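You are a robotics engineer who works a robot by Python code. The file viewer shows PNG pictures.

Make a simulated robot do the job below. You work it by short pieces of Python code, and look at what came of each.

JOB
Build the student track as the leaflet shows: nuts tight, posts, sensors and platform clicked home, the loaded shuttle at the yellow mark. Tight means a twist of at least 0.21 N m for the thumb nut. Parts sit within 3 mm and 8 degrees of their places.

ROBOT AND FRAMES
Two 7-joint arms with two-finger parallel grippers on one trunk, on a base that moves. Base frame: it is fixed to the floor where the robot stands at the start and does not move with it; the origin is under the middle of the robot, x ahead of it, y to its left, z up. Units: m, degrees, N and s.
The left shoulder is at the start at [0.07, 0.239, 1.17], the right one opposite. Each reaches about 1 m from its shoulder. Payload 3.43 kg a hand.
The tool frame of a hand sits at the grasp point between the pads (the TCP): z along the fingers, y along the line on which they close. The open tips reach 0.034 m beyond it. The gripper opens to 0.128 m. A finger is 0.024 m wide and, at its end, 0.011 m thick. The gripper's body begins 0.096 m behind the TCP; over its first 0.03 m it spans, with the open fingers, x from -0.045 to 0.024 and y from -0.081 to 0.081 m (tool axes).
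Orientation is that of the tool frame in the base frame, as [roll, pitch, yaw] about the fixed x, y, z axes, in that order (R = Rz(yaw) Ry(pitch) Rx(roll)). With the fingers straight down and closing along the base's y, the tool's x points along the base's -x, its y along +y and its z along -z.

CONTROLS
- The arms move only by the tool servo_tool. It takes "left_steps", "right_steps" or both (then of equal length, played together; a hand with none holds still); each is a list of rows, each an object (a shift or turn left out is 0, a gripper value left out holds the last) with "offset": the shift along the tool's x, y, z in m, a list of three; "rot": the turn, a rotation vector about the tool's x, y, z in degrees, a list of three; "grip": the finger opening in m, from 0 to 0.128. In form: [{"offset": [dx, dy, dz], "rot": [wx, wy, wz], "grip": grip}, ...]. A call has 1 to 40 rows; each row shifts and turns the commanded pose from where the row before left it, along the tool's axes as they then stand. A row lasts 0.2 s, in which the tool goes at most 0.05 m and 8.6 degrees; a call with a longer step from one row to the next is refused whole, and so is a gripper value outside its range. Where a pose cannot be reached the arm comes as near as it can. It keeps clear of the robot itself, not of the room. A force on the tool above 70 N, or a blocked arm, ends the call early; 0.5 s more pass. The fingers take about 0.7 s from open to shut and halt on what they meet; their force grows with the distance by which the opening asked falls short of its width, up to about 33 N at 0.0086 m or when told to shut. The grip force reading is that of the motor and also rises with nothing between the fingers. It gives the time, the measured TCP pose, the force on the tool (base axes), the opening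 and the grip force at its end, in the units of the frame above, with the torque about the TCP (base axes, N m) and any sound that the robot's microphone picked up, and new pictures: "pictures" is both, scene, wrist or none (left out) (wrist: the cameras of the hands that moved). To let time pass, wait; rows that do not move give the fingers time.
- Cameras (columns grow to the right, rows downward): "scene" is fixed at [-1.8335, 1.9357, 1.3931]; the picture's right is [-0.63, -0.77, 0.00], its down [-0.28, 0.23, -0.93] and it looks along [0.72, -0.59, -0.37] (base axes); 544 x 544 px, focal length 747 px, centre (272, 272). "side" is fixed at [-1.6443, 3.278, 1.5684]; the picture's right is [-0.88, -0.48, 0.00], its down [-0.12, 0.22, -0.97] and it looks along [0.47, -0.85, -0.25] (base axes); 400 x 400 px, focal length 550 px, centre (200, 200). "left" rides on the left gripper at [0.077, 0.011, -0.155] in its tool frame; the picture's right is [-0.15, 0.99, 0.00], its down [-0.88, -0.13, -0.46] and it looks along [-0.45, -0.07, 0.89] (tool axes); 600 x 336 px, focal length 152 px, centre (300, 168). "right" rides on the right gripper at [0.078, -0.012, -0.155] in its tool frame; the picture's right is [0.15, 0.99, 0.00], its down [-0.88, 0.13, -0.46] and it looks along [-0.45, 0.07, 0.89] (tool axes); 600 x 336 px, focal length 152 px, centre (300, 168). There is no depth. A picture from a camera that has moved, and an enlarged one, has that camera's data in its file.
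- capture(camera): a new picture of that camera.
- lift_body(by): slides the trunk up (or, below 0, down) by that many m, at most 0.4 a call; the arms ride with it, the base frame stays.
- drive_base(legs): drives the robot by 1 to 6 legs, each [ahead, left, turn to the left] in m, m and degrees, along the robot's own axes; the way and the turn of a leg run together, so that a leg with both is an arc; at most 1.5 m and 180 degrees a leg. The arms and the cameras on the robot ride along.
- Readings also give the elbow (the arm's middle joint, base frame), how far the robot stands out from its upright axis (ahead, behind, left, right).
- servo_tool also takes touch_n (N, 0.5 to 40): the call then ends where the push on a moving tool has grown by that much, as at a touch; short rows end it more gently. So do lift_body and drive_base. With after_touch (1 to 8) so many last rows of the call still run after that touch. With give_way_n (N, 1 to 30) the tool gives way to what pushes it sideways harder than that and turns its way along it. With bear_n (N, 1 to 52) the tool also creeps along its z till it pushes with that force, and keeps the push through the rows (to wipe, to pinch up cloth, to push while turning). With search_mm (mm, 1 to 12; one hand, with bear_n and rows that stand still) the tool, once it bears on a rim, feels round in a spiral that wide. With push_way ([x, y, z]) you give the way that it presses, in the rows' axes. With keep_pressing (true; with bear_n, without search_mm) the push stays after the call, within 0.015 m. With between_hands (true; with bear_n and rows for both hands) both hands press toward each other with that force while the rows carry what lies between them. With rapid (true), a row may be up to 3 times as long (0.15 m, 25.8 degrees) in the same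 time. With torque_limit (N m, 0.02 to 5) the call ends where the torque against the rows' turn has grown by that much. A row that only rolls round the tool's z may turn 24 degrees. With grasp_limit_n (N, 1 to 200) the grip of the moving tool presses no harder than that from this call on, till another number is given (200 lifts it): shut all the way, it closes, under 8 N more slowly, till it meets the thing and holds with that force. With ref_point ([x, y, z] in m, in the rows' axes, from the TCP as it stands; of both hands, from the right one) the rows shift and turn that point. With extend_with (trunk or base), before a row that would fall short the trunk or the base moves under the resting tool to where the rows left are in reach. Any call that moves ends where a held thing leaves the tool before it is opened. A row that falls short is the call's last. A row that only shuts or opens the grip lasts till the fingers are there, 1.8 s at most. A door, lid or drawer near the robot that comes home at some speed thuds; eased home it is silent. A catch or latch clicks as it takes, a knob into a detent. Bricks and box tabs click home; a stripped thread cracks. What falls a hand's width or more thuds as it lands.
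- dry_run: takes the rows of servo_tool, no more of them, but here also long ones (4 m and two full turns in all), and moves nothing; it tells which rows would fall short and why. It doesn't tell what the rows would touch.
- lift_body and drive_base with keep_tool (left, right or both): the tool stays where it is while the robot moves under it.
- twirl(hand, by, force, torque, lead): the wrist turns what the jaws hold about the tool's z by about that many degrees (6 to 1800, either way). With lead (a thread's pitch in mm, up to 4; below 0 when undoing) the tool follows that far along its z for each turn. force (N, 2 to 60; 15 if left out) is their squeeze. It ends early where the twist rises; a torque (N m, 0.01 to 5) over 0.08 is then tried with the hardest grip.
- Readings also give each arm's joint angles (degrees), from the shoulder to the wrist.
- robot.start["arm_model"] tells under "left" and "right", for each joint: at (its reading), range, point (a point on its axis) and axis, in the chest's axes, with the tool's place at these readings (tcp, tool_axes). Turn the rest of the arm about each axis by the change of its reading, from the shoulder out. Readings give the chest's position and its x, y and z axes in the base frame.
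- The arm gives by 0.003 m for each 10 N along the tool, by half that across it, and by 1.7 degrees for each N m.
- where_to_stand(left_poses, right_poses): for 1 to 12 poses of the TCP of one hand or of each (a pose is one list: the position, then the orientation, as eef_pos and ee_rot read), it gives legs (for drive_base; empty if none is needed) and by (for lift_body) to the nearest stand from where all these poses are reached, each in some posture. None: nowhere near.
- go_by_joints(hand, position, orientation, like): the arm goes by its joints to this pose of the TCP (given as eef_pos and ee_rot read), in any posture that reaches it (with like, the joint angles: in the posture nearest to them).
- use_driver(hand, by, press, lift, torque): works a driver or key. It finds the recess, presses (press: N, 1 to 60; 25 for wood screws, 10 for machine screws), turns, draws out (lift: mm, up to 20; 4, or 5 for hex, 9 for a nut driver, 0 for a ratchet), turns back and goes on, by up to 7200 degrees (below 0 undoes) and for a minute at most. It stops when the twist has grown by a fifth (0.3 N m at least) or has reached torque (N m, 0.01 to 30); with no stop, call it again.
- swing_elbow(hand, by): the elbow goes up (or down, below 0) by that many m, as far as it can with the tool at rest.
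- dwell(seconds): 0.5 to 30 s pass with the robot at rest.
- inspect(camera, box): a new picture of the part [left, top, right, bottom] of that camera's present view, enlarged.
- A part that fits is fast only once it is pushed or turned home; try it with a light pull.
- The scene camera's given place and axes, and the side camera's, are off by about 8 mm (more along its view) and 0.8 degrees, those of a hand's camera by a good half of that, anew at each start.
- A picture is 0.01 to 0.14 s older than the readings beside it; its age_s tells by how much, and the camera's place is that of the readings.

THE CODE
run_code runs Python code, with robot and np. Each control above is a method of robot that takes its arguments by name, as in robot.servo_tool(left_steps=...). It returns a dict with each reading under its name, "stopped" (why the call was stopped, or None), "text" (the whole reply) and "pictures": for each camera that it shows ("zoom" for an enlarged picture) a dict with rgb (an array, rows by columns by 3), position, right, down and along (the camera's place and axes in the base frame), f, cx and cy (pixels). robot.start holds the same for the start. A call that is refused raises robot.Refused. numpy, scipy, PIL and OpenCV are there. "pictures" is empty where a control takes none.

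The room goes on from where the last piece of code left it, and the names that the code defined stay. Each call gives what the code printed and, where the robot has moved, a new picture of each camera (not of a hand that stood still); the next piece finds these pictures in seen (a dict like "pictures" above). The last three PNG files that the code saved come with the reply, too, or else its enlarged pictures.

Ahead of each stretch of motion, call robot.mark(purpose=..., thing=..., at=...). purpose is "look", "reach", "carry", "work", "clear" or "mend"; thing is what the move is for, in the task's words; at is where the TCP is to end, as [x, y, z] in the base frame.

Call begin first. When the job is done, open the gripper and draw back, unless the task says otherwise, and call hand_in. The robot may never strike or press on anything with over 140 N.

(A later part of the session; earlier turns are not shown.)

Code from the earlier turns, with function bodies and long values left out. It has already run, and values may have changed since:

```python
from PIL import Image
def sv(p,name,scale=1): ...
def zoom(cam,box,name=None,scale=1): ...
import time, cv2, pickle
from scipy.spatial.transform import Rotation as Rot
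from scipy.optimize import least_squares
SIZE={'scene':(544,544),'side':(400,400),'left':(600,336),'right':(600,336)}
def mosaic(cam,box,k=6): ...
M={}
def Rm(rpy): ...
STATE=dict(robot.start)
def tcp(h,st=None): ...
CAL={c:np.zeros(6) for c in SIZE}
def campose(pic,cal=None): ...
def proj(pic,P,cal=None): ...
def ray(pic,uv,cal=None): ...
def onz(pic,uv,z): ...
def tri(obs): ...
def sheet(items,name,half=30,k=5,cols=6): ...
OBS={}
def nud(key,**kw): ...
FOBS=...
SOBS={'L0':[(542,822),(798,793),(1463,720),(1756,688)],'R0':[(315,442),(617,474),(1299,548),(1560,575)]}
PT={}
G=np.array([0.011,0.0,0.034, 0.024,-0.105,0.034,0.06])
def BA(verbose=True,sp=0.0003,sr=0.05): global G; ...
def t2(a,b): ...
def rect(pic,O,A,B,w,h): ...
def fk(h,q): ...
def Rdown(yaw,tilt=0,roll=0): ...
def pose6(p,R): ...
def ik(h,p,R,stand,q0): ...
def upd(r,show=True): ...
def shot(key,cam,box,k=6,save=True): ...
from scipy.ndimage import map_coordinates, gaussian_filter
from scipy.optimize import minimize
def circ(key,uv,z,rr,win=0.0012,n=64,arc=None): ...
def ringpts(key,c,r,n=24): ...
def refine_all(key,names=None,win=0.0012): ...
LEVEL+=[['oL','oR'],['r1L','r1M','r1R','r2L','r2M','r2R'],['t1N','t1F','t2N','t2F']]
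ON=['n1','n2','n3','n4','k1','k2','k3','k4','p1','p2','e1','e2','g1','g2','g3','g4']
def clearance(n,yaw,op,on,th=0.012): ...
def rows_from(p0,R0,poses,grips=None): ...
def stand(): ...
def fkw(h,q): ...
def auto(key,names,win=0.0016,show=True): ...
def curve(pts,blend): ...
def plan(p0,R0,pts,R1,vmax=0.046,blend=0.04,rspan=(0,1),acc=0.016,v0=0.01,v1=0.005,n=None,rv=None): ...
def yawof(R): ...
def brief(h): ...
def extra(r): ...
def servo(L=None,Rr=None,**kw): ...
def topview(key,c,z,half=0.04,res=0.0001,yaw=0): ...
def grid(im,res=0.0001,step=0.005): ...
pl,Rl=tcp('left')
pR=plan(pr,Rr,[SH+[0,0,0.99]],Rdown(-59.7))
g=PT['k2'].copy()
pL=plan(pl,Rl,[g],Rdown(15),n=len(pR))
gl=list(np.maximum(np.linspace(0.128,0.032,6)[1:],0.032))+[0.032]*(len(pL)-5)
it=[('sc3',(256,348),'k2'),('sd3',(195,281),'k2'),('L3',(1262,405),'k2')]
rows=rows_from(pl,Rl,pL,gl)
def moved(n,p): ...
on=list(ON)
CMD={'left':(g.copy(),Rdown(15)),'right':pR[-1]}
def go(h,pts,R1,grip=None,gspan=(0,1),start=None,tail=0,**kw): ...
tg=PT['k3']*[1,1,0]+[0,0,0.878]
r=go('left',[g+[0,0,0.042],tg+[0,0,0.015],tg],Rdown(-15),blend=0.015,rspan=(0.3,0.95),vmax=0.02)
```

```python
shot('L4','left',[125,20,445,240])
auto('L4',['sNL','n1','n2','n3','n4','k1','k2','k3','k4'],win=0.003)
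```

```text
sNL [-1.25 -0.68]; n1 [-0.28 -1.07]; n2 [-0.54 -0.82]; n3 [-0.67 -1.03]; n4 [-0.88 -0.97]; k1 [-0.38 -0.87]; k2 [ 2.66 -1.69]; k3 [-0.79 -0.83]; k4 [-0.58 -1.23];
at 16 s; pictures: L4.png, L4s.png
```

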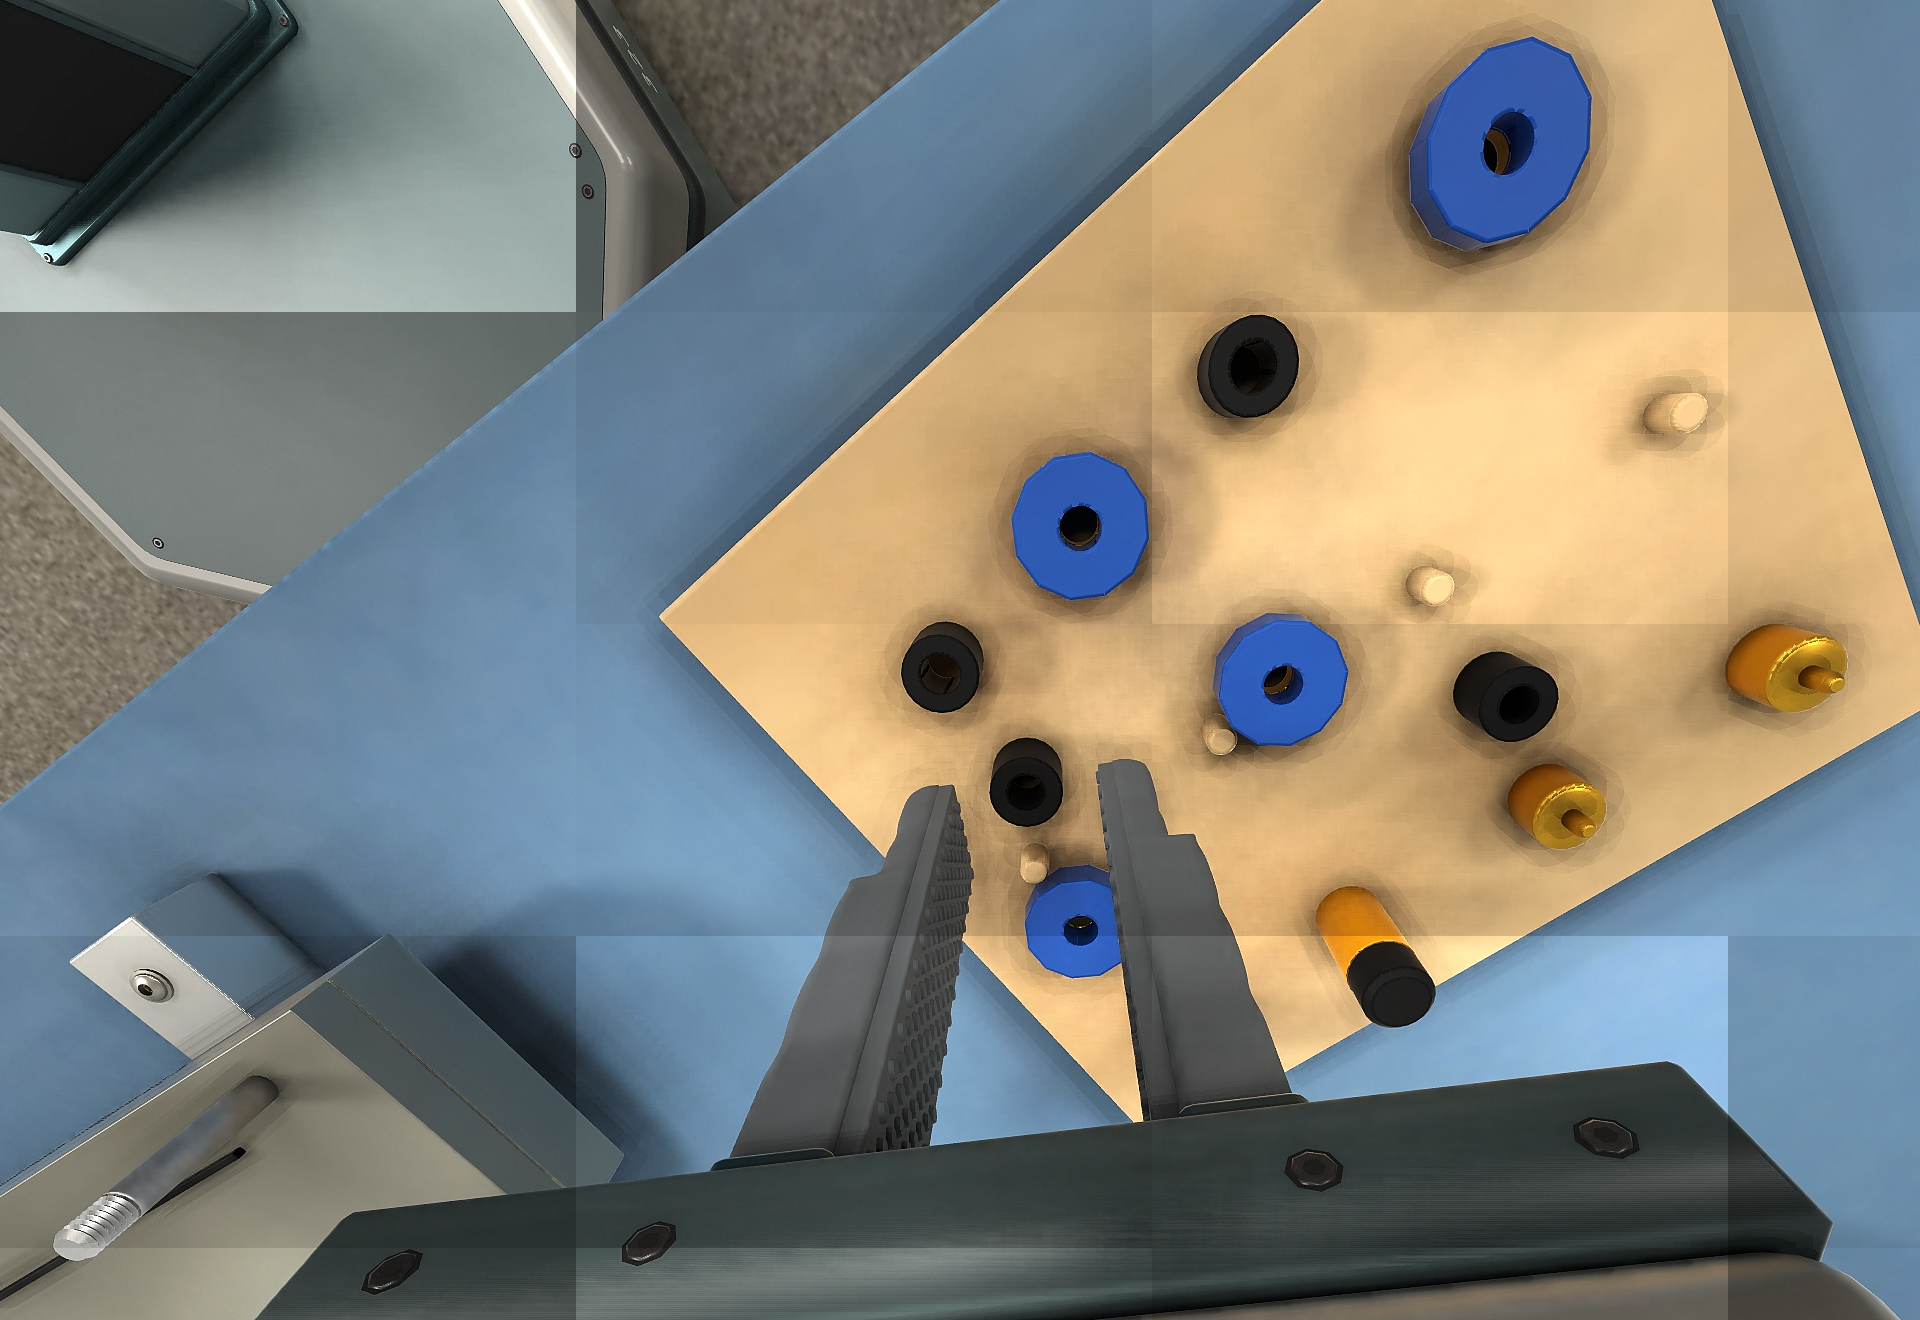

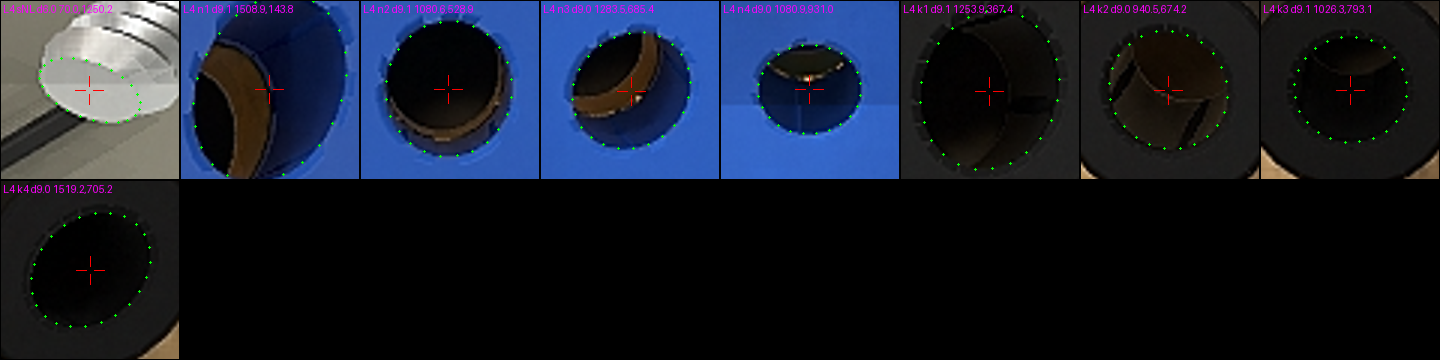

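View /workdir/runs/start0/L4.png

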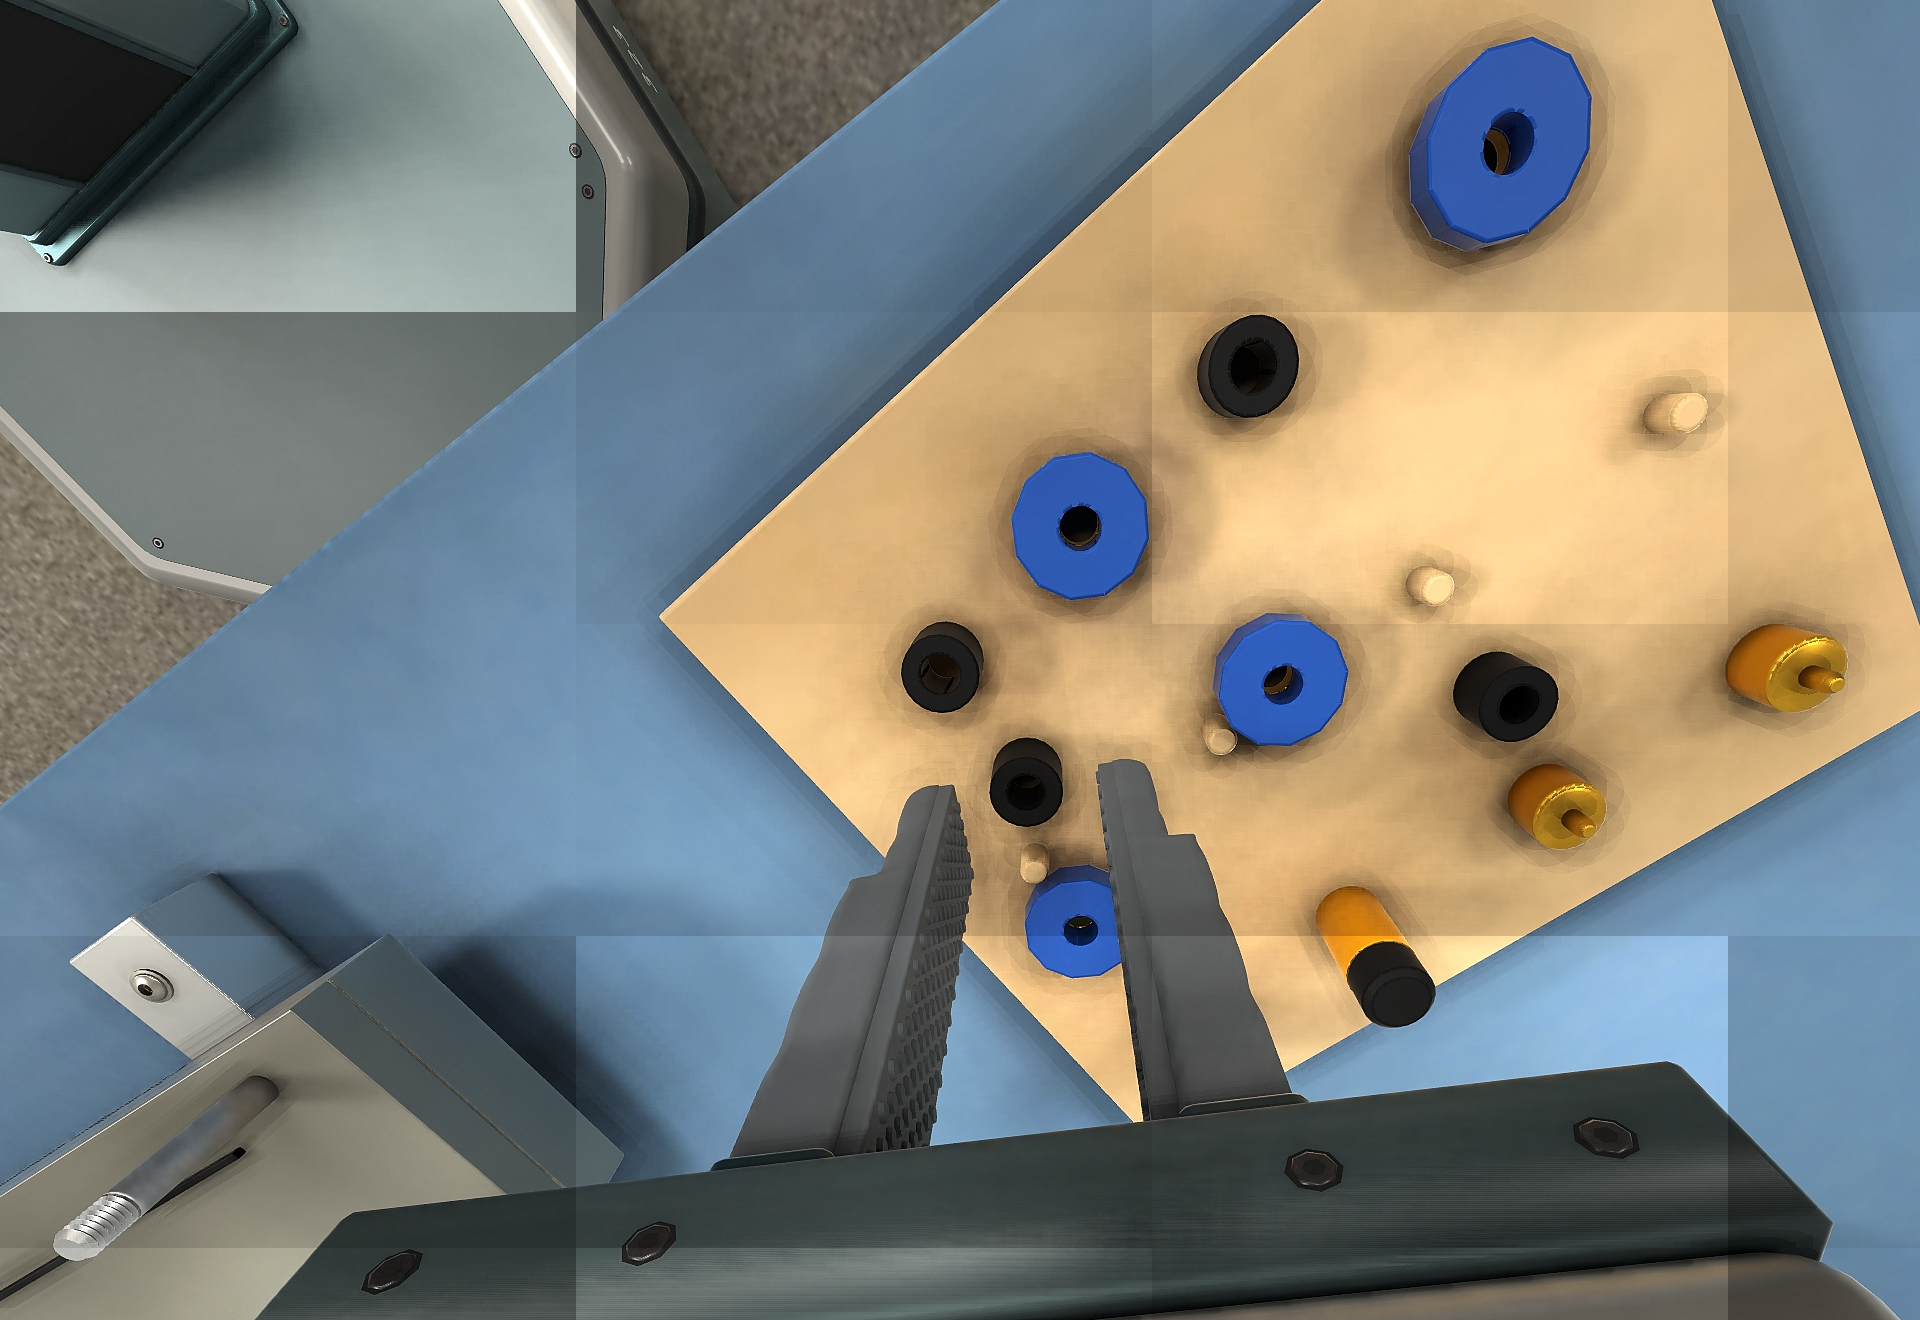

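```python
OBS['L4'].pop('sNL'); OBS['L4'].update(bNR=(659.5,617),wL=(146,990),cNL=(291,1011))
OBS['L3'].update(bNR=(1018.5,219),bNL=(2098,66),wL=(150.5,269.5),cNL=(417,425),cFL=(562,771))
shot('R2','right',[270,0,530,205])
auto('R2',['t1N','t1F','t2N','t2F','r2R'],win=0.003,show=False)
sheet([(k,OBS[k][n],n) for k,ns in [('L4',['bNR','wL','cNL']),('L3',['bNR','bNL','wL','cNL','cFL']),('R2',list(OBS['R2']))] for n in ns],'t1.png',half=25,k=4,cols=8)
```

```text
t1N [-0.2  -1.89]; t1F [-0.3  -2.13]; t2N [-0.39 -2.6 ]; t2F [-1.11 -2.48]; r2R [-0.36 -1.87];
at 16 s; pictures: R2.png, t1.png
```

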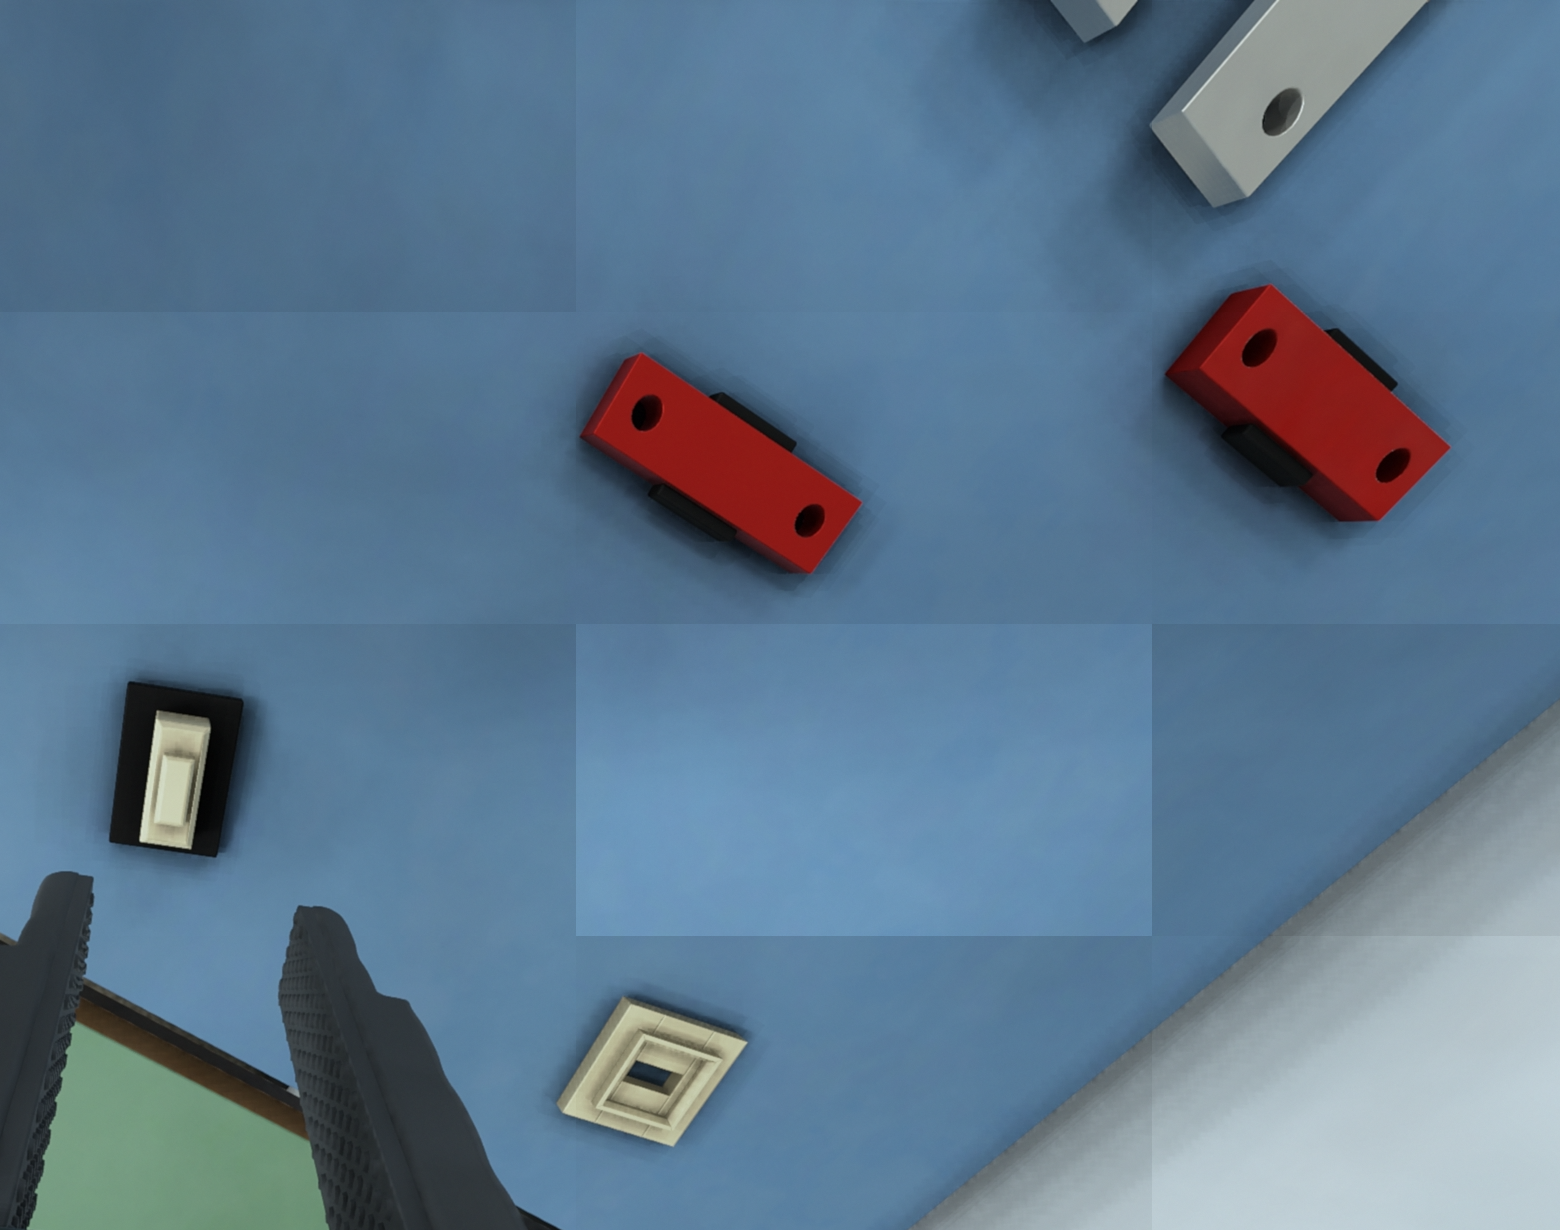

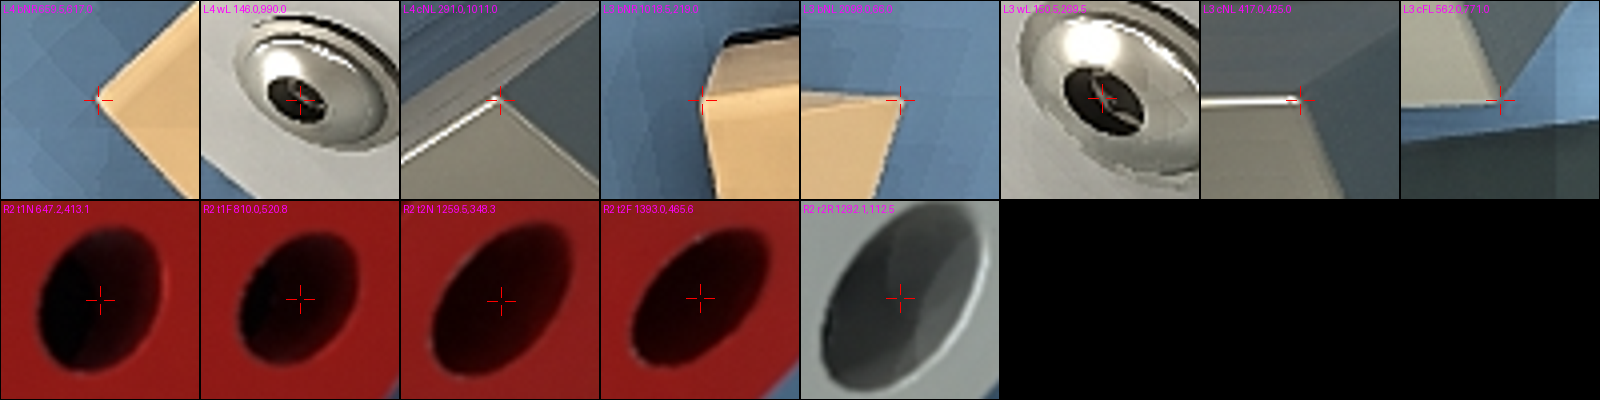

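```python
nud('L4',bNR=(-1,0),wL=(-.6,0)); nud('L3',cNL=(-.3,0))
LEVEL[5].append('k2')
BA(sp=0.0007,sr=0.1)
for n in ['sNL','sFL','sNR','sFR','hN','hF','k1','k2','k3','k4','tNL','bNL']: print(n,PT[n])
it=[]
for key in ['L4','R2']:
    pic={a:b for a,b in M[key].items() if a!='adj'}; p,R=pic['tcp']
    for sy in(-1,1):
        pts=[proj(pic,p+R@np.array([sx*G[0],sy*(pic['grip']/2+G[1]),G[2]])) for sx in(-1,1)]; it.append((key,np.mean(pts,0),'',pts))
sheet(it,'t1.png',half=60,k=4,cols=4)
```

```text
sc0 rms 0.45 []
L0 rms 0.34 []
R0 rms 0.34 []
sd0 rms 0.45 []
L1 rms 0.25 []
R1 rms 0.27 []
L2 rms 0.08 []
L3 rms 0.14 []
L4 rms 0.12 []
R2 rms 0.09 []
L0 fing [[-1.0, 0.3], [-0.9, -0.3], [-0.3, 0.1], [-0.0, 1.3]]
R0 fing [[0.3, -0.4], [-0.6, -1.2], [-0.8, 0.2], [-1.1, 0.3]]
L0 screw [[-0.4, -0.7], [0.7, -0.1], [1.8, -0.8], [1.2, -1.2]]
R0 screw [[1.8, 0.2], [1.3, 0.8], [0.3, 0.4], [0.0, 1.6]]
scene [ -3.4401   1.3226 -10.7932] [ 0.0725 -0.203   0.8054]
side [-1.1322  0.7764 -2.6081] [-0.3118 -0.0572 -0.1061]
left [ 2.7215 -1.7973 -5.6101] [-0.1926  0.2851 -0.0323]
right [-2.3405  0.6577 -4.1998] [ 0.1612 -0.0459  0.1173]
G [ 0.0116 -0.0001  0.0341  0.0223 -0.1025  0.0291  0.053 ]
L0 adj [ 0.31  0.16 -0.39] [-0.008  0.008 -0.014]
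R0 adj [-0.1  -0.08 -0.5 ] [ 0.013 -0.112 -0.016]
L1 adj [ 0.16 -0.28  0.38] [ 0.09   0.031 -0.037]
R1 adj [-0.98 -0.65  0.54] [0.024 0.052 0.062]
L2 adj [-0.55  0.42 -0.52] [-0.036  0.041  0.042]
L3 adj [ 1.44 -0.45 -0.04] [ 0.058 -0.025 -0.018]
L4 adj [0.15 0.42 0.25] [ 0.07  -0.024  0.128]
R2 adj [-0.18  0.35  0.26] [ 0.067 -0.023  0.061]
sNL [0.5707 0.406  0.9102]
sFL [0.6382 0.415  0.9101]
sNR [0.6201 0.0391 0.9102]
sFR [0.6875 0.0481 0.9103]
hN [0.5953 0.2226 0.8607]
hF [0.6628 0.2317 0.8608]
k1 [0.5201 0.6821 0.83  ]
k2 [0.5505 0.5976 0.83  ]
k3 [0.5848 0.6039 0.8299]
k4 [0.6103 0.7184 0.8299]
tNL [0.418  0.8239 0.7951]
bNL [0.4545 0.7704 0.8138]
at 16 s; pictures: t1.png
```

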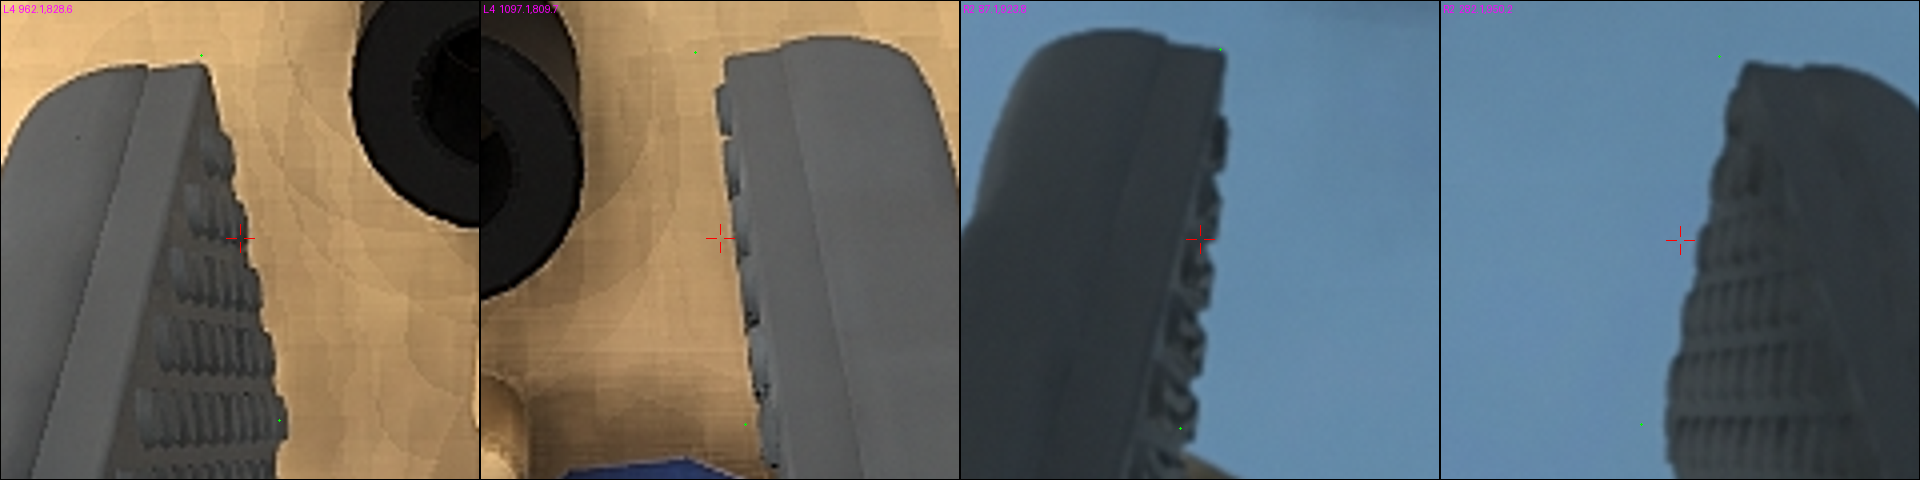

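```python
ZB=0.8138
def truetool(key):
    pic=M[key]; raw={a:b for a,b in pic.items() if a!='adj'}
    c0,R0=campose(raw); c1,R1=campose(pic); p,R=pic['tcp']; D=R1@R0.T
    return c1+D@(p-c0),D@R
def localize(key,sp=0.0008,sr=0.12,drop=1.5):
    pic=M[key]; nn=[n for n in OBS[key] if n in PT]
    for it in range(2):
        P=np.array([PT[n] for n in nn]);uv=np.array([OBS[key][n] for n in nn])
        def f(x):
            pic['adj']=x; return np.r_[x[:3]/sp,x[3:]/np.radians(sr),(proj(pic,P)-uv).ravel()/0.4]
        s=least_squares(f,np.zeros(6),x_scale=0.001,loss='soft_l1'); pic['adj']=s.x
        e=np.linalg.norm(proj(pic,P)-uv,axis=1); bad=[n for n,x in zip(nn,e) if x>drop]
        if not bad or len(bad)==len(nn): break
        print('drop',[(n,round(float(x),1)) for n,x in zip(nn,e) if x>drop]); nn=[n for n in nn if n not in bad]
        for n in bad: OBS[key].pop(n)
    print(key,'n',len(nn),'res',np.round(e,1),'adj',np.round(s.x[:3]*1000,2),np.round(np.degrees(s.x[3:]),2))
p,R=truetool('L4'); tip=p+R@[0,0.001,0.026]
d=PT['k3']-tip; d[2]=(ZB+0.003+0.0341)-p[2]; print(p,d)
tg=CMD['left'][0]+d
robot.mark(purpose='reach',thing='spacer',at=list(tg))
r=go('left',[tg],CMD['left'][1],touch_n=5,vmax=0.005)
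if not r['stopped']:
    r=servo([{'grip':0.006}])
```

```text
[0.5861 0.6045 0.8795] [-0.0014 -0.0016 -0.0286]
t17.5 left p[0.5849 0.6016 0.8522] yaw -14.80 z[-0.0051  0.0013 -1.    ] F[-1.3, 1.2, 2.9] T[0.01, 0.03, -0.02] w0.0315 f0.0 q[73.2, 70.2, -84.6, 124.3, -100.5, 84.9, -148.1]
  > left joints allow a turn about the tool's z of: [20.0, -320.0]
  rows 6 err mm [ 0.96 -0.71  2.83] deg [0.08 0.29 0.2 ]
t18.1 left p[0.5856 0.6011 0.8515] yaw -15.00 z[-0.0051  0.0014 -1.    ] F[0.1, 0.2, 5.3] T[-0.02, -0.08, 0.0] w0.0169 f32.6 q[73.1, 70.2, -84.6, 124.4, -100.6, 84.7, -148.0]
  > left_mean force: [-0.32, 0.48, 4.18]
  > right_mean force: [0.4, 0.45, 0.46]
  > left joints allow a turn about the tool's z of: [20.0, -320.0]
at 18 s; pictures: scene, left, side
```

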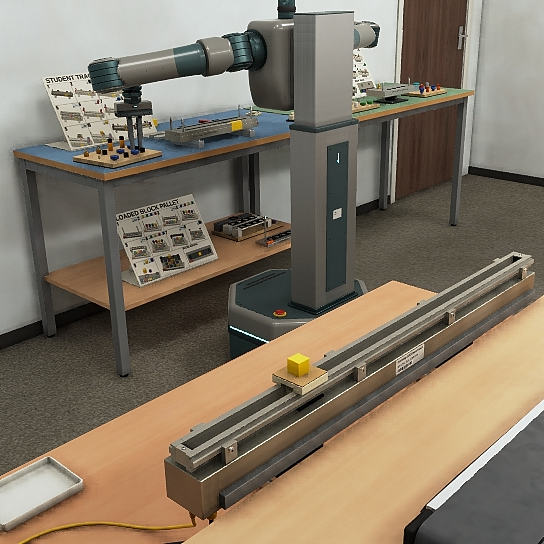

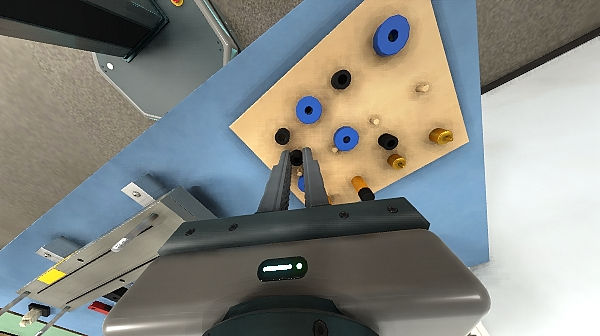

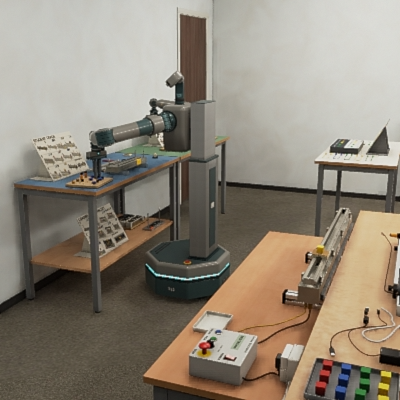

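```python
shot('L5','left',[265,20,415,205],save=False)
auto('L5',['n1','n2','n3','k1','k2','k4'],win=0.003,show=False); localize('L5')
def intool(key,P):
    p,R=truetool(key); return R.T@(np.asarray(P)-p)
uv,c,rad,s=circ('L5',proj(M['L5'],PT['k3']),0.8299,(0.0043,0.0048),win=0.003); print(c,rad,PT['k3'],intool('L5',c),truetool('L5')[0])
shot('sc5','scene',[90,110,160,170],save=False)
p,R=truetool('L5')
pts=[p+R@np.array([sx*0.012,sy,0.0341]) for sx in(-1,1) for sy in(-0.0195,-0.0085,0.0085,0.0195)]
sheet([('L5',uv,'k3',ringpts('L5',c,rad)),('sc5',proj(M['sc5'],p+[0,0,-0.03]),'tips',proj(M['sc5'],np.array(pts)))],'t1.png',half=70,k=6,cols=2)
```

```text
n1 [0.57 0.59]; n2 [0.43 0.42]; n3 [0.48 0.32]; k1 [0.5  0.51]; k2 [ 3.06 -2.71]; k4 [0.66 0.37]; 
drop [('k2', 18.7)]
L5 n 5 res [0.  0.1 0.2 0.1 0.1] adj [-0.39 -0.32 -0.13] [-0.04  0.    0.11]
[0.5847 0.6021 0.8299] 0.004567866758528486 [0.5848 0.6039 0.8299] [0.0008 0.0011 0.0215] [0.5853 0.6008 0.8514]
at 18 s; pictures: t1.png
```

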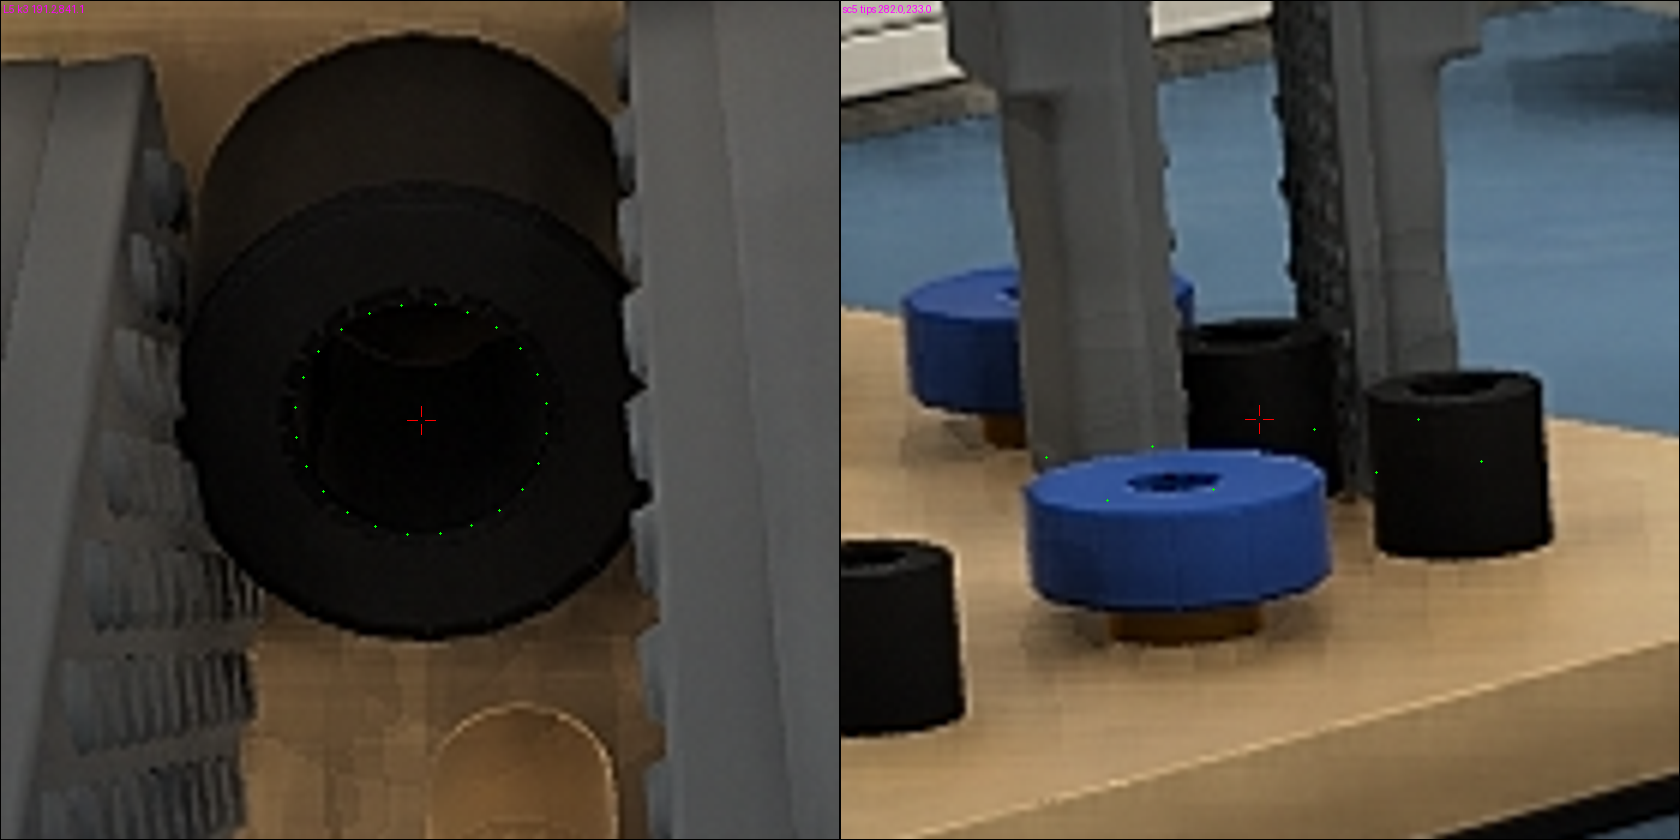

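```python
FOBS['L4']={(1,-1):(953.5,784.8),(1,1):(1098.8,764.5)}; FOBS['R2']={(1,-1):(93.5,876.3),(1,1):(298,905.5)}
import inspect as _i
def BA(verbose=True,sp=0.0007,sr=0.1):
    global G
    cnt={}
    for k in OBS:
        for n in OBS[k]: cnt.setdefault(n,[]).append(k)
    lev={n for g in LEVEL for n in g}
    names=[n for n in cnt if len(cnt[n])>1 or n in lev]
    for n in names:
        if n not in PT and len(cnt[n])>1: PT[n]=tri([(k,OBS[k][n]) for k in cnt[n]])
    for n in names:
        if n not in PT:
            g=[g for g in LEVEL if n in g][0]; k=cnt[n][0]; PT[n]=onz(M[k],OBS[k][n],np.mean([PT[m][2] for m in g if m in PT]))
    hk=[k for k in OBS if M[k]['cam'] in('left','right')]
    cams=list(SIZE); idx={n:i for i,n in enumerate(names)}
    if len(G)==7: G=np.r_[G,0,0]
    x0=np.concatenate([CAL[c] for c in cams]+[G]+[M[k].get('adj',np.zeros(6)) for k in hk]+[PT[n] for n in names])
    o1=24;o2=o1+9;o3=o2+6*len(hk)
    pre={k:([idx[n] for n in OBS[k] if n in idx],np.array([OBS[k][n] for n in OBS[k] if n in idx]),[n for n in OBS[k] if n in idx]) for k in OBS}
    def res(x,rep=False):
        cal={c:x[6*i:6*i+6] for i,c in enumerate(cams)}; g=x[o1:o2]; P=x[o3:].reshape(-1,3); r=[]
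        for i,k in enumerate(hk): M[k]['adj']=x[o2+6*i:o2+6*i+6].copy(); r+= [M[k]['adj'][:3]/sp,M[k]['adj'][3:]/np.radians(sr)]
        for c in cams:
            s=0.004 if c in('left','right') else 0.01; a=0.4 if c in('left','right') else 0.8
            r+=[cal[c][:3]/s,cal[c][3:]/np.radians(a)]
        r.append((g[:3]-[0.011,0,0.034])/[0.002,0.003,0.0002]); r.append(g[7:]/0.001)
        for k,(ii,uv,nn) in pre.items():
            if not ii: continue
            e=proj(M[k],P[ii],cal)-uv; r.append(e.ravel()/0.5)
            if rep: print(k,'rms %.2f'%np.sqrt((e**2).mean()),[(n,np.round(q,1).tolist()) for n,q in zip(nn,e) if np.hypot(*q)>1.8],end=' | ')
        for k in FOBS:
            pic={a:b for a,b in M[k].items() if a!='adj'}; p,R=pic['tcp']
            off=0 if pic['grip']>0.12 else g[7 if pic['cam']=='left' else 8]
            Q=np.array([[sx*g[0],sy*(pic['grip']/2+g[1])+off,g[2]] for sx,sy in FOBS[k]])
            e=proj(pic,p+Q@R.T,cal)-np.array(list(FOBS[k].values())); r.append(e.ravel()/1.0)
            if rep: print(k,'fing',np.round(e,1).tolist())
        for k in SOBS:
            pic={a:b for a,b in M[k].items() if a!='adj'}; p,R=pic['tcp']
            Q=np.array([[g[3],y,g[4]] for y in(-g[6],-g[5],g[5],g[6])])
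            e=proj(pic,p+Q@R.T,cal)-np.array(SOBS[k]); r.append(e.ravel()/2.5)
            if rep: print(k,'screw',np.round(e,1).tolist())
        for gr in LEVEL:
            z=np.array([P[idx[n],2] for n in gr if n in idx])
            if len(z)>1: r.append((z-z.mean())/0.0001)
        return np.concatenate(r)
    s=least_squares(res,x0,x_scale=0.001,loss='soft_l1',f_scale=2,max_nfev=30)
    res(s.x,verbose)
    for i,c in enumerate(cams): CAL[c]=s.x[6*i:6*i+6]
    G=s.x[o1:o2]
    for n in names: PT[n]=s.x[o3:].reshape(-1,3)[idx[n]]
    if verbose:
        for c in cams: print(c,CAL[c][:3]*1000,np.degrees(CAL[c][3:]))
        print('G',G)
        for k in hk: print(k,'adj',np.round(M[k]['adj'][:3]*1000,2),np.round(np.degrees(M[k]['adj'][3:]),3))
BA()
for n in ['sNL','sFL','sNR','sFR','hN','hF','k1','k2','k3','k4','tNL','bNL']: print(n,PT[n])
uv2,c2,rad,s=circ('L5',proj(M['L5'],PT['k2']),PT['k2'][2],(0.0043,0.0048),win=0.007); print(c2-PT['k2'])
sheet([('L5',uv2,'k2',ringpts('L5',c2,rad)),('L4',OBS['L4']['k2'],'k2'),('L2',OBS['L2']['k2_old'],'k2')],'t1.png',half=70,k=4,cols=3)
```

```text
sc0 rms 0.45 [] | L0 rms 0.33 [] | R0 rms 0.34 [] | sd0 rms 0.45 [] | L1 rms 0.26 [] | R1 rms 0.26 [] | L2 rms 0.08 [] | L3 rms 0.13 [] | L4 rms 0.11 [] | R2 rms 0.07 [] | L5 rms 0.08 [] | L0 fing [[-0.8, 0.9], [-1.0, -0.2], [0.0, 1.0], [0.2, 1.6]]
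R0 fing [[0.2, -0.2], [-0.6, -1.5], [-0.6, 0.4], [-0.8, 0.1]]
L4 fing [[0.3, -1.2], [-0.9, -1.5]]
R2 fing [[-0.2, 0.5], [0.0, -0.3]]
L0 screw [[-0.0, -0.8], [1.1, -0.2], [2.1, -0.7], [1.4, -1.0]]
R0 screw [[2.0, 0.1], [1.6, 0.7], [0.7, 0.4], [0.4, 1.6]]
scene [ -2.1406   0.0326 -12.9724] [ 0.0842 -0.221   0.8174]
side [ 0.8965 -1.2365 -4.876 ] [-0.3099 -0.0753 -0.0922]
left [ 2.6829 -1.6837 -8.4846] [-0.194   0.2964 -0.0533]
right [-2.3729  0.7577 -6.995 ] [ 0.1167 -0.0497  0.1087]
G [ 0.0116  0.0008  0.034   0.0227 -0.1043  0.0294  0.0537  0.0009  0.0008]
L0 adj [ 0.43  0.12 -0.38] [-0.    -0.001 -0.025]
R0 adj [-0.08  0.04 -0.69] [ 0.031 -0.106 -0.006]
L1 adj [ 0.29 -0.1   0.47] [ 0.1    0.024 -0.049]
R1 adj [-0.97 -0.35  0.52] [0.042 0.064 0.072]
L2 adj [-0.43  0.75 -0.51] [-0.029  0.026  0.031]
L3 adj [ 1.64 -0.13 -0.04] [ 0.084 -0.027 -0.023]
L4 adj [0.23 0.12 0.29] [ 0.091 -0.03   0.123]
R2 adj [-0.38  0.07  0.35] [ 0.057 -0.034  0.064]
L5 adj [-0.29 -0.53 -0.08] [-0.042  0.002  0.085]
sNL [0.5698 0.4062 0.9128]
sFL [0.6373 0.4152 0.9127]
sNR [0.6192 0.0393 0.9128]
sFR [0.6866 0.0482 0.9128]
hN [0.5945 0.2227 0.8632]
hF [0.662  0.2318 0.8633]
k1 [0.5191 0.6824 0.8326]
k2 [0.5495 0.5978 0.8325]
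k3 [0.5838 0.6041 0.8325]
k4 [0.6093 0.7187 0.8325]
tNL [0.417  0.8242 0.7977]
bNL [0.4535 0.7707 0.8163]
[ 0.0019 -0.004   0.    ]
at 18 s; pictures: t1.png
```

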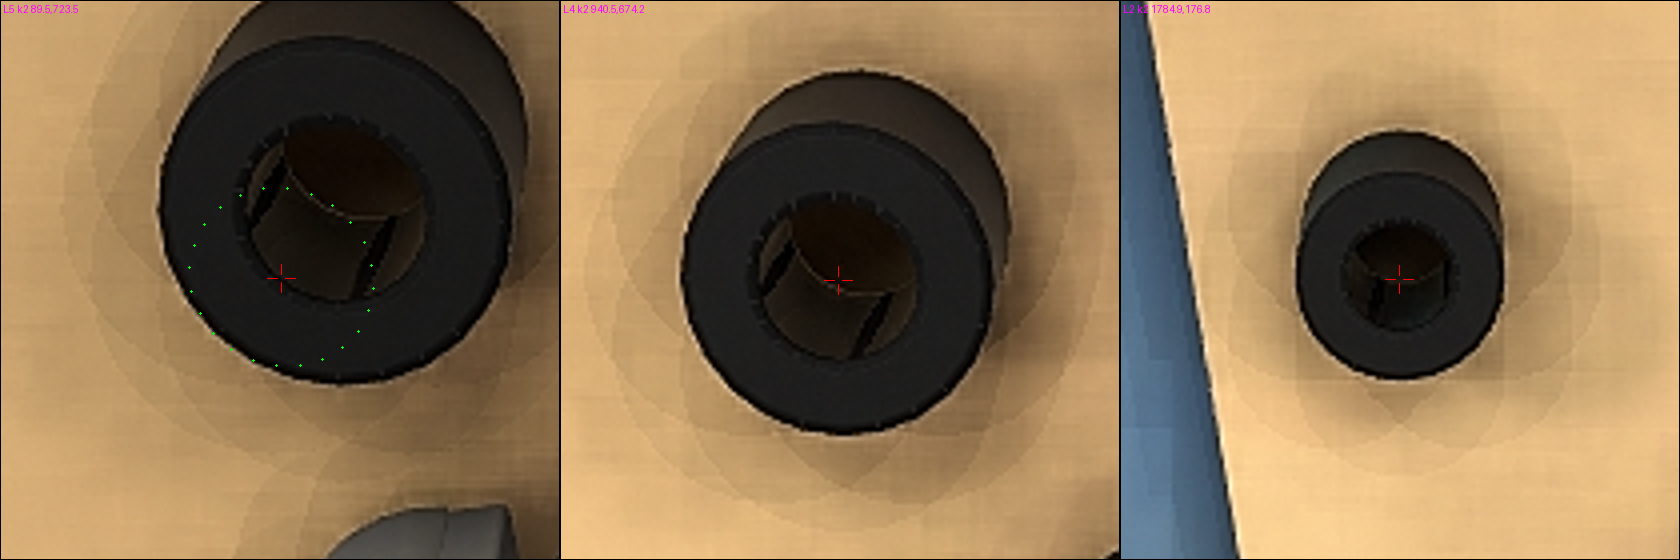

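```python
ZB=0.8163; ZT=0.7977; ZC=0.8633; ZS=0.9128
for n in ['g1','g2','g3','g4']: PT[n][2]=0.8268
for n,uv in dict(g2=(1431,586),g3=(1219,741),g4=(1034,870)).items(): PT[n]=onz(M['L4'],uv,0.8268)
def rings(key,uv,z,radii,win=0.002,n=72,wts=None,arc=None):
    pic=M[key]; c0=onz(pic,uv,z); res=0.0001; H=int((max(radii)+win+0.0012)/res)
    g=np.arange(-H,H+1)*res; X,Y=np.meshgrid(g,g,indexing='ij')
    P=np.stack([c0[0]+X,c0[1]+Y,np.full_like(X,z)],-1); q=proj(pic,P).astype(np.float32)-0.5
    im=np.log(cv2.remap(pic['rgb'],q[...,0],q[...,1],cv2.INTER_CUBIC).astype(np.float32)+12)
    gx=np.stack([gaussian_filter(im[...,c],1.5,order=(1,0)) for c in range(3)],-1);gy=np.stack([gaussian_filter(im[...,c],1.5,order=(0,1)) for c in range(3)],-1)
    a=np.linspace(0,2*np.pi,n,endpoint=False); ca=np.tile(np.cos(a),len(radii));sa=np.tile(np.sin(a),len(radii)); rr=np.repeat(np.array(radii)/res,n); w=np.repeat(wts or [1]*len(radii),n)
    def sc(x):
        I=H+x[0]+rr*ca;J=H+x[1]+rr*sa
        v=np.stack([map_coordinates(gx[...,c],[I,J],order=1)*ca+map_coordinates(gy[...,c],[I,J],order=1)*sa for c in range(3)],-1)
        return -np.mean(w*np.minimum(np.linalg.norm(v,axis=1),0.25)**0.5)
    k=int(win/res); ds=np.arange(-k,k+1,1.); DX,DY=np.meshgrid(ds,ds,indexing='ij')
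    I=np.rint(H+DX[...,None]+rr*ca).astype(int);J=np.rint(H+DY[...,None]+rr*sa).astype(int)
    S=(w*np.minimum(np.linalg.norm(gx[I,J]*ca[:,None]+gy[I,J]*sa[:,None],axis=-1),0.25)**0.5).mean(-1); i=np.unravel_index(S.argmax(),S.shape)
    x0=np.array([DX[i],DY[i]]); s=minimize(sc,x0,method='Nelder-Mead',options=dict(initial_simplex=x0+np.vstack([np.zeros(2),np.eye(2)]),xatol=0.05,fatol=1e-6))
    c=c0+np.array([s.x[0],s.x[1],0])*res
    return tuple(proj(pic,c)),c,np.vstack([ringpts(key,c,r) for r in radii])
RK={'s':[0.003],'h':[0.0043],'n':[0.0045],'k':[0.00455,0.0088],'o':[0.0043],'t':[0.00478]}
def auto(key,names,win=0.0025,show=True,loc=True):
    OBS.setdefault(key,{}); H,W=M[key]['rgb'].shape[:2]; it=[]
    for n in names:
        uv=proj(M[key],PT[n]); cp,cR=campose(M[key])
        if not(15<uv[0]<W-15 and 15<uv[1]<H-15) or (PT[n]-cp)@cR[:,2]<0: continue
        rad=RK.get(n[0]) or ([0.0034] if n.endswith('M') else [0.00475])
        uv2,c,pts=rings(key,uv,PT[n][2],rad,win); OBS[key][n]=uv2; it.append((key,uv2,n,pts))
        print(n,np.round((c-PT[n])[:2]*1000,2),end='; ')
    print()
    if loc: localize(key)
    if show: sheet(it,'fit.png',half=45,k=2,cols=9)
    return it
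uv,c,pts=rings('L5',proj(M['L5'],PT['k3']),PT['k3'][2],RK['k'],win=0.003); HOLD=intool('L5',c); print(c,HOLD)
R1_=CMD['left'][1]
tg=PT['sFR']+[0,0,0.016+0.010]-R1_@HOLD
p0=CMD['left'][0]
robot.mark(purpose='carry',thing='spacer',at=list(tg))
r=go('left',[p0*[1,1,0]+[0,0,1.0],tg*[1,1,0]+[0,0,1.0],tg],R1_,blend=[0.08,0.06])
```

```text
[0.5836 0.6023 0.8325] [0.002  0.0012 0.0189]
t22.8 left p[0.6896 0.0471 0.9579] yaw -15.00 z[-0.0046  0.003  -1.    ] F[0.3, -0.8, -0.8] T[0.02, -0.02, 0.03] w0.0168 f32.7 q[90.3, -6.9, -86.6, 89.2, -89.7, 93.4, -106.4]
  > left joints allow a turn about the tool's z of: [60.0, -280.0]
  rows 18 err mm [1.34 0.57 0.17] deg [ 0.17  0.26 -0.  ]
at 23 s; pictures: scene, left, side
```

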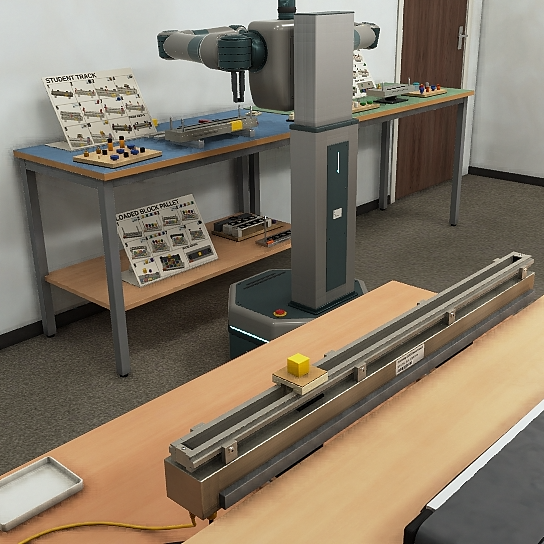

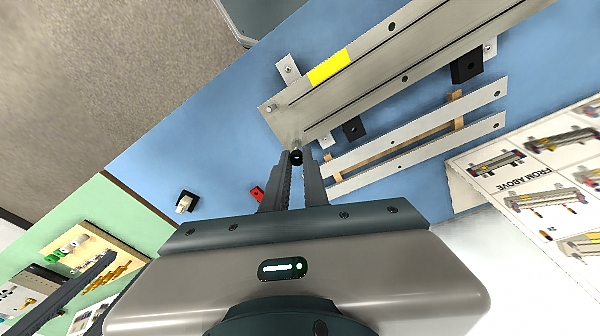

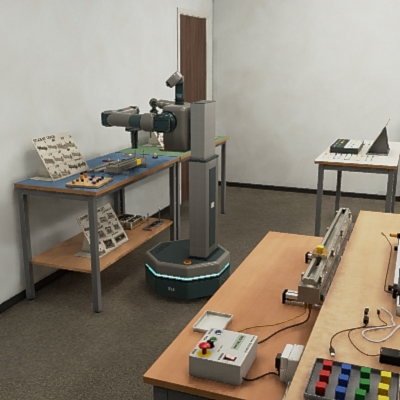

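```python
shot('L6','left',[250,10,600,270],save=False)
it=auto('L6',['sNR','hN','hF','oR','oL','r1M','r2M','r1L','r2L'],show=False)
def held(key,H,radii,win=0.002):
    p,R=truetool(key); P=p+R@H; uv,c,pts=rings(key,proj(M[key],P),P[2],radii,win); return c,(key,uv,'held',pts)
c,i2=held('L6',HOLD,RK['k']); print(c,intool('L6',c),PT['sFR']-c)
sheet(it+[i2],'fit.png',half=50,k=3,cols=5)
sv(np.rot90(M['L6']['rgb'][480:1500,1140:],2).copy(),'t1.png',1.4)
```

```text
sNR [-1.05  1.01]; hN [-0.76  0.55]; hF [-1.04  0.42]; oR [-1.19  0.74]; oL [-0.85 -0.19]; r1M [-1.25  0.43]; r2M [-1.3  0.4]; r1L [-1.32 -0.68]; r2L [-1.22 -0.33]; 
L6 n 9 res [0.4 0.3 0.3 0.4 1.2 0.3 0.3 0.7 0.7] adj [ 1.11 -1.46  0.5 ] [0.12 0.03 0.05]
[0.6872 0.0488 0.9394] [0.0039 0.0017 0.0189] [-0.0006 -0.0006 -0.0266]
at 23 s; pictures: fit.png, t1.png
```

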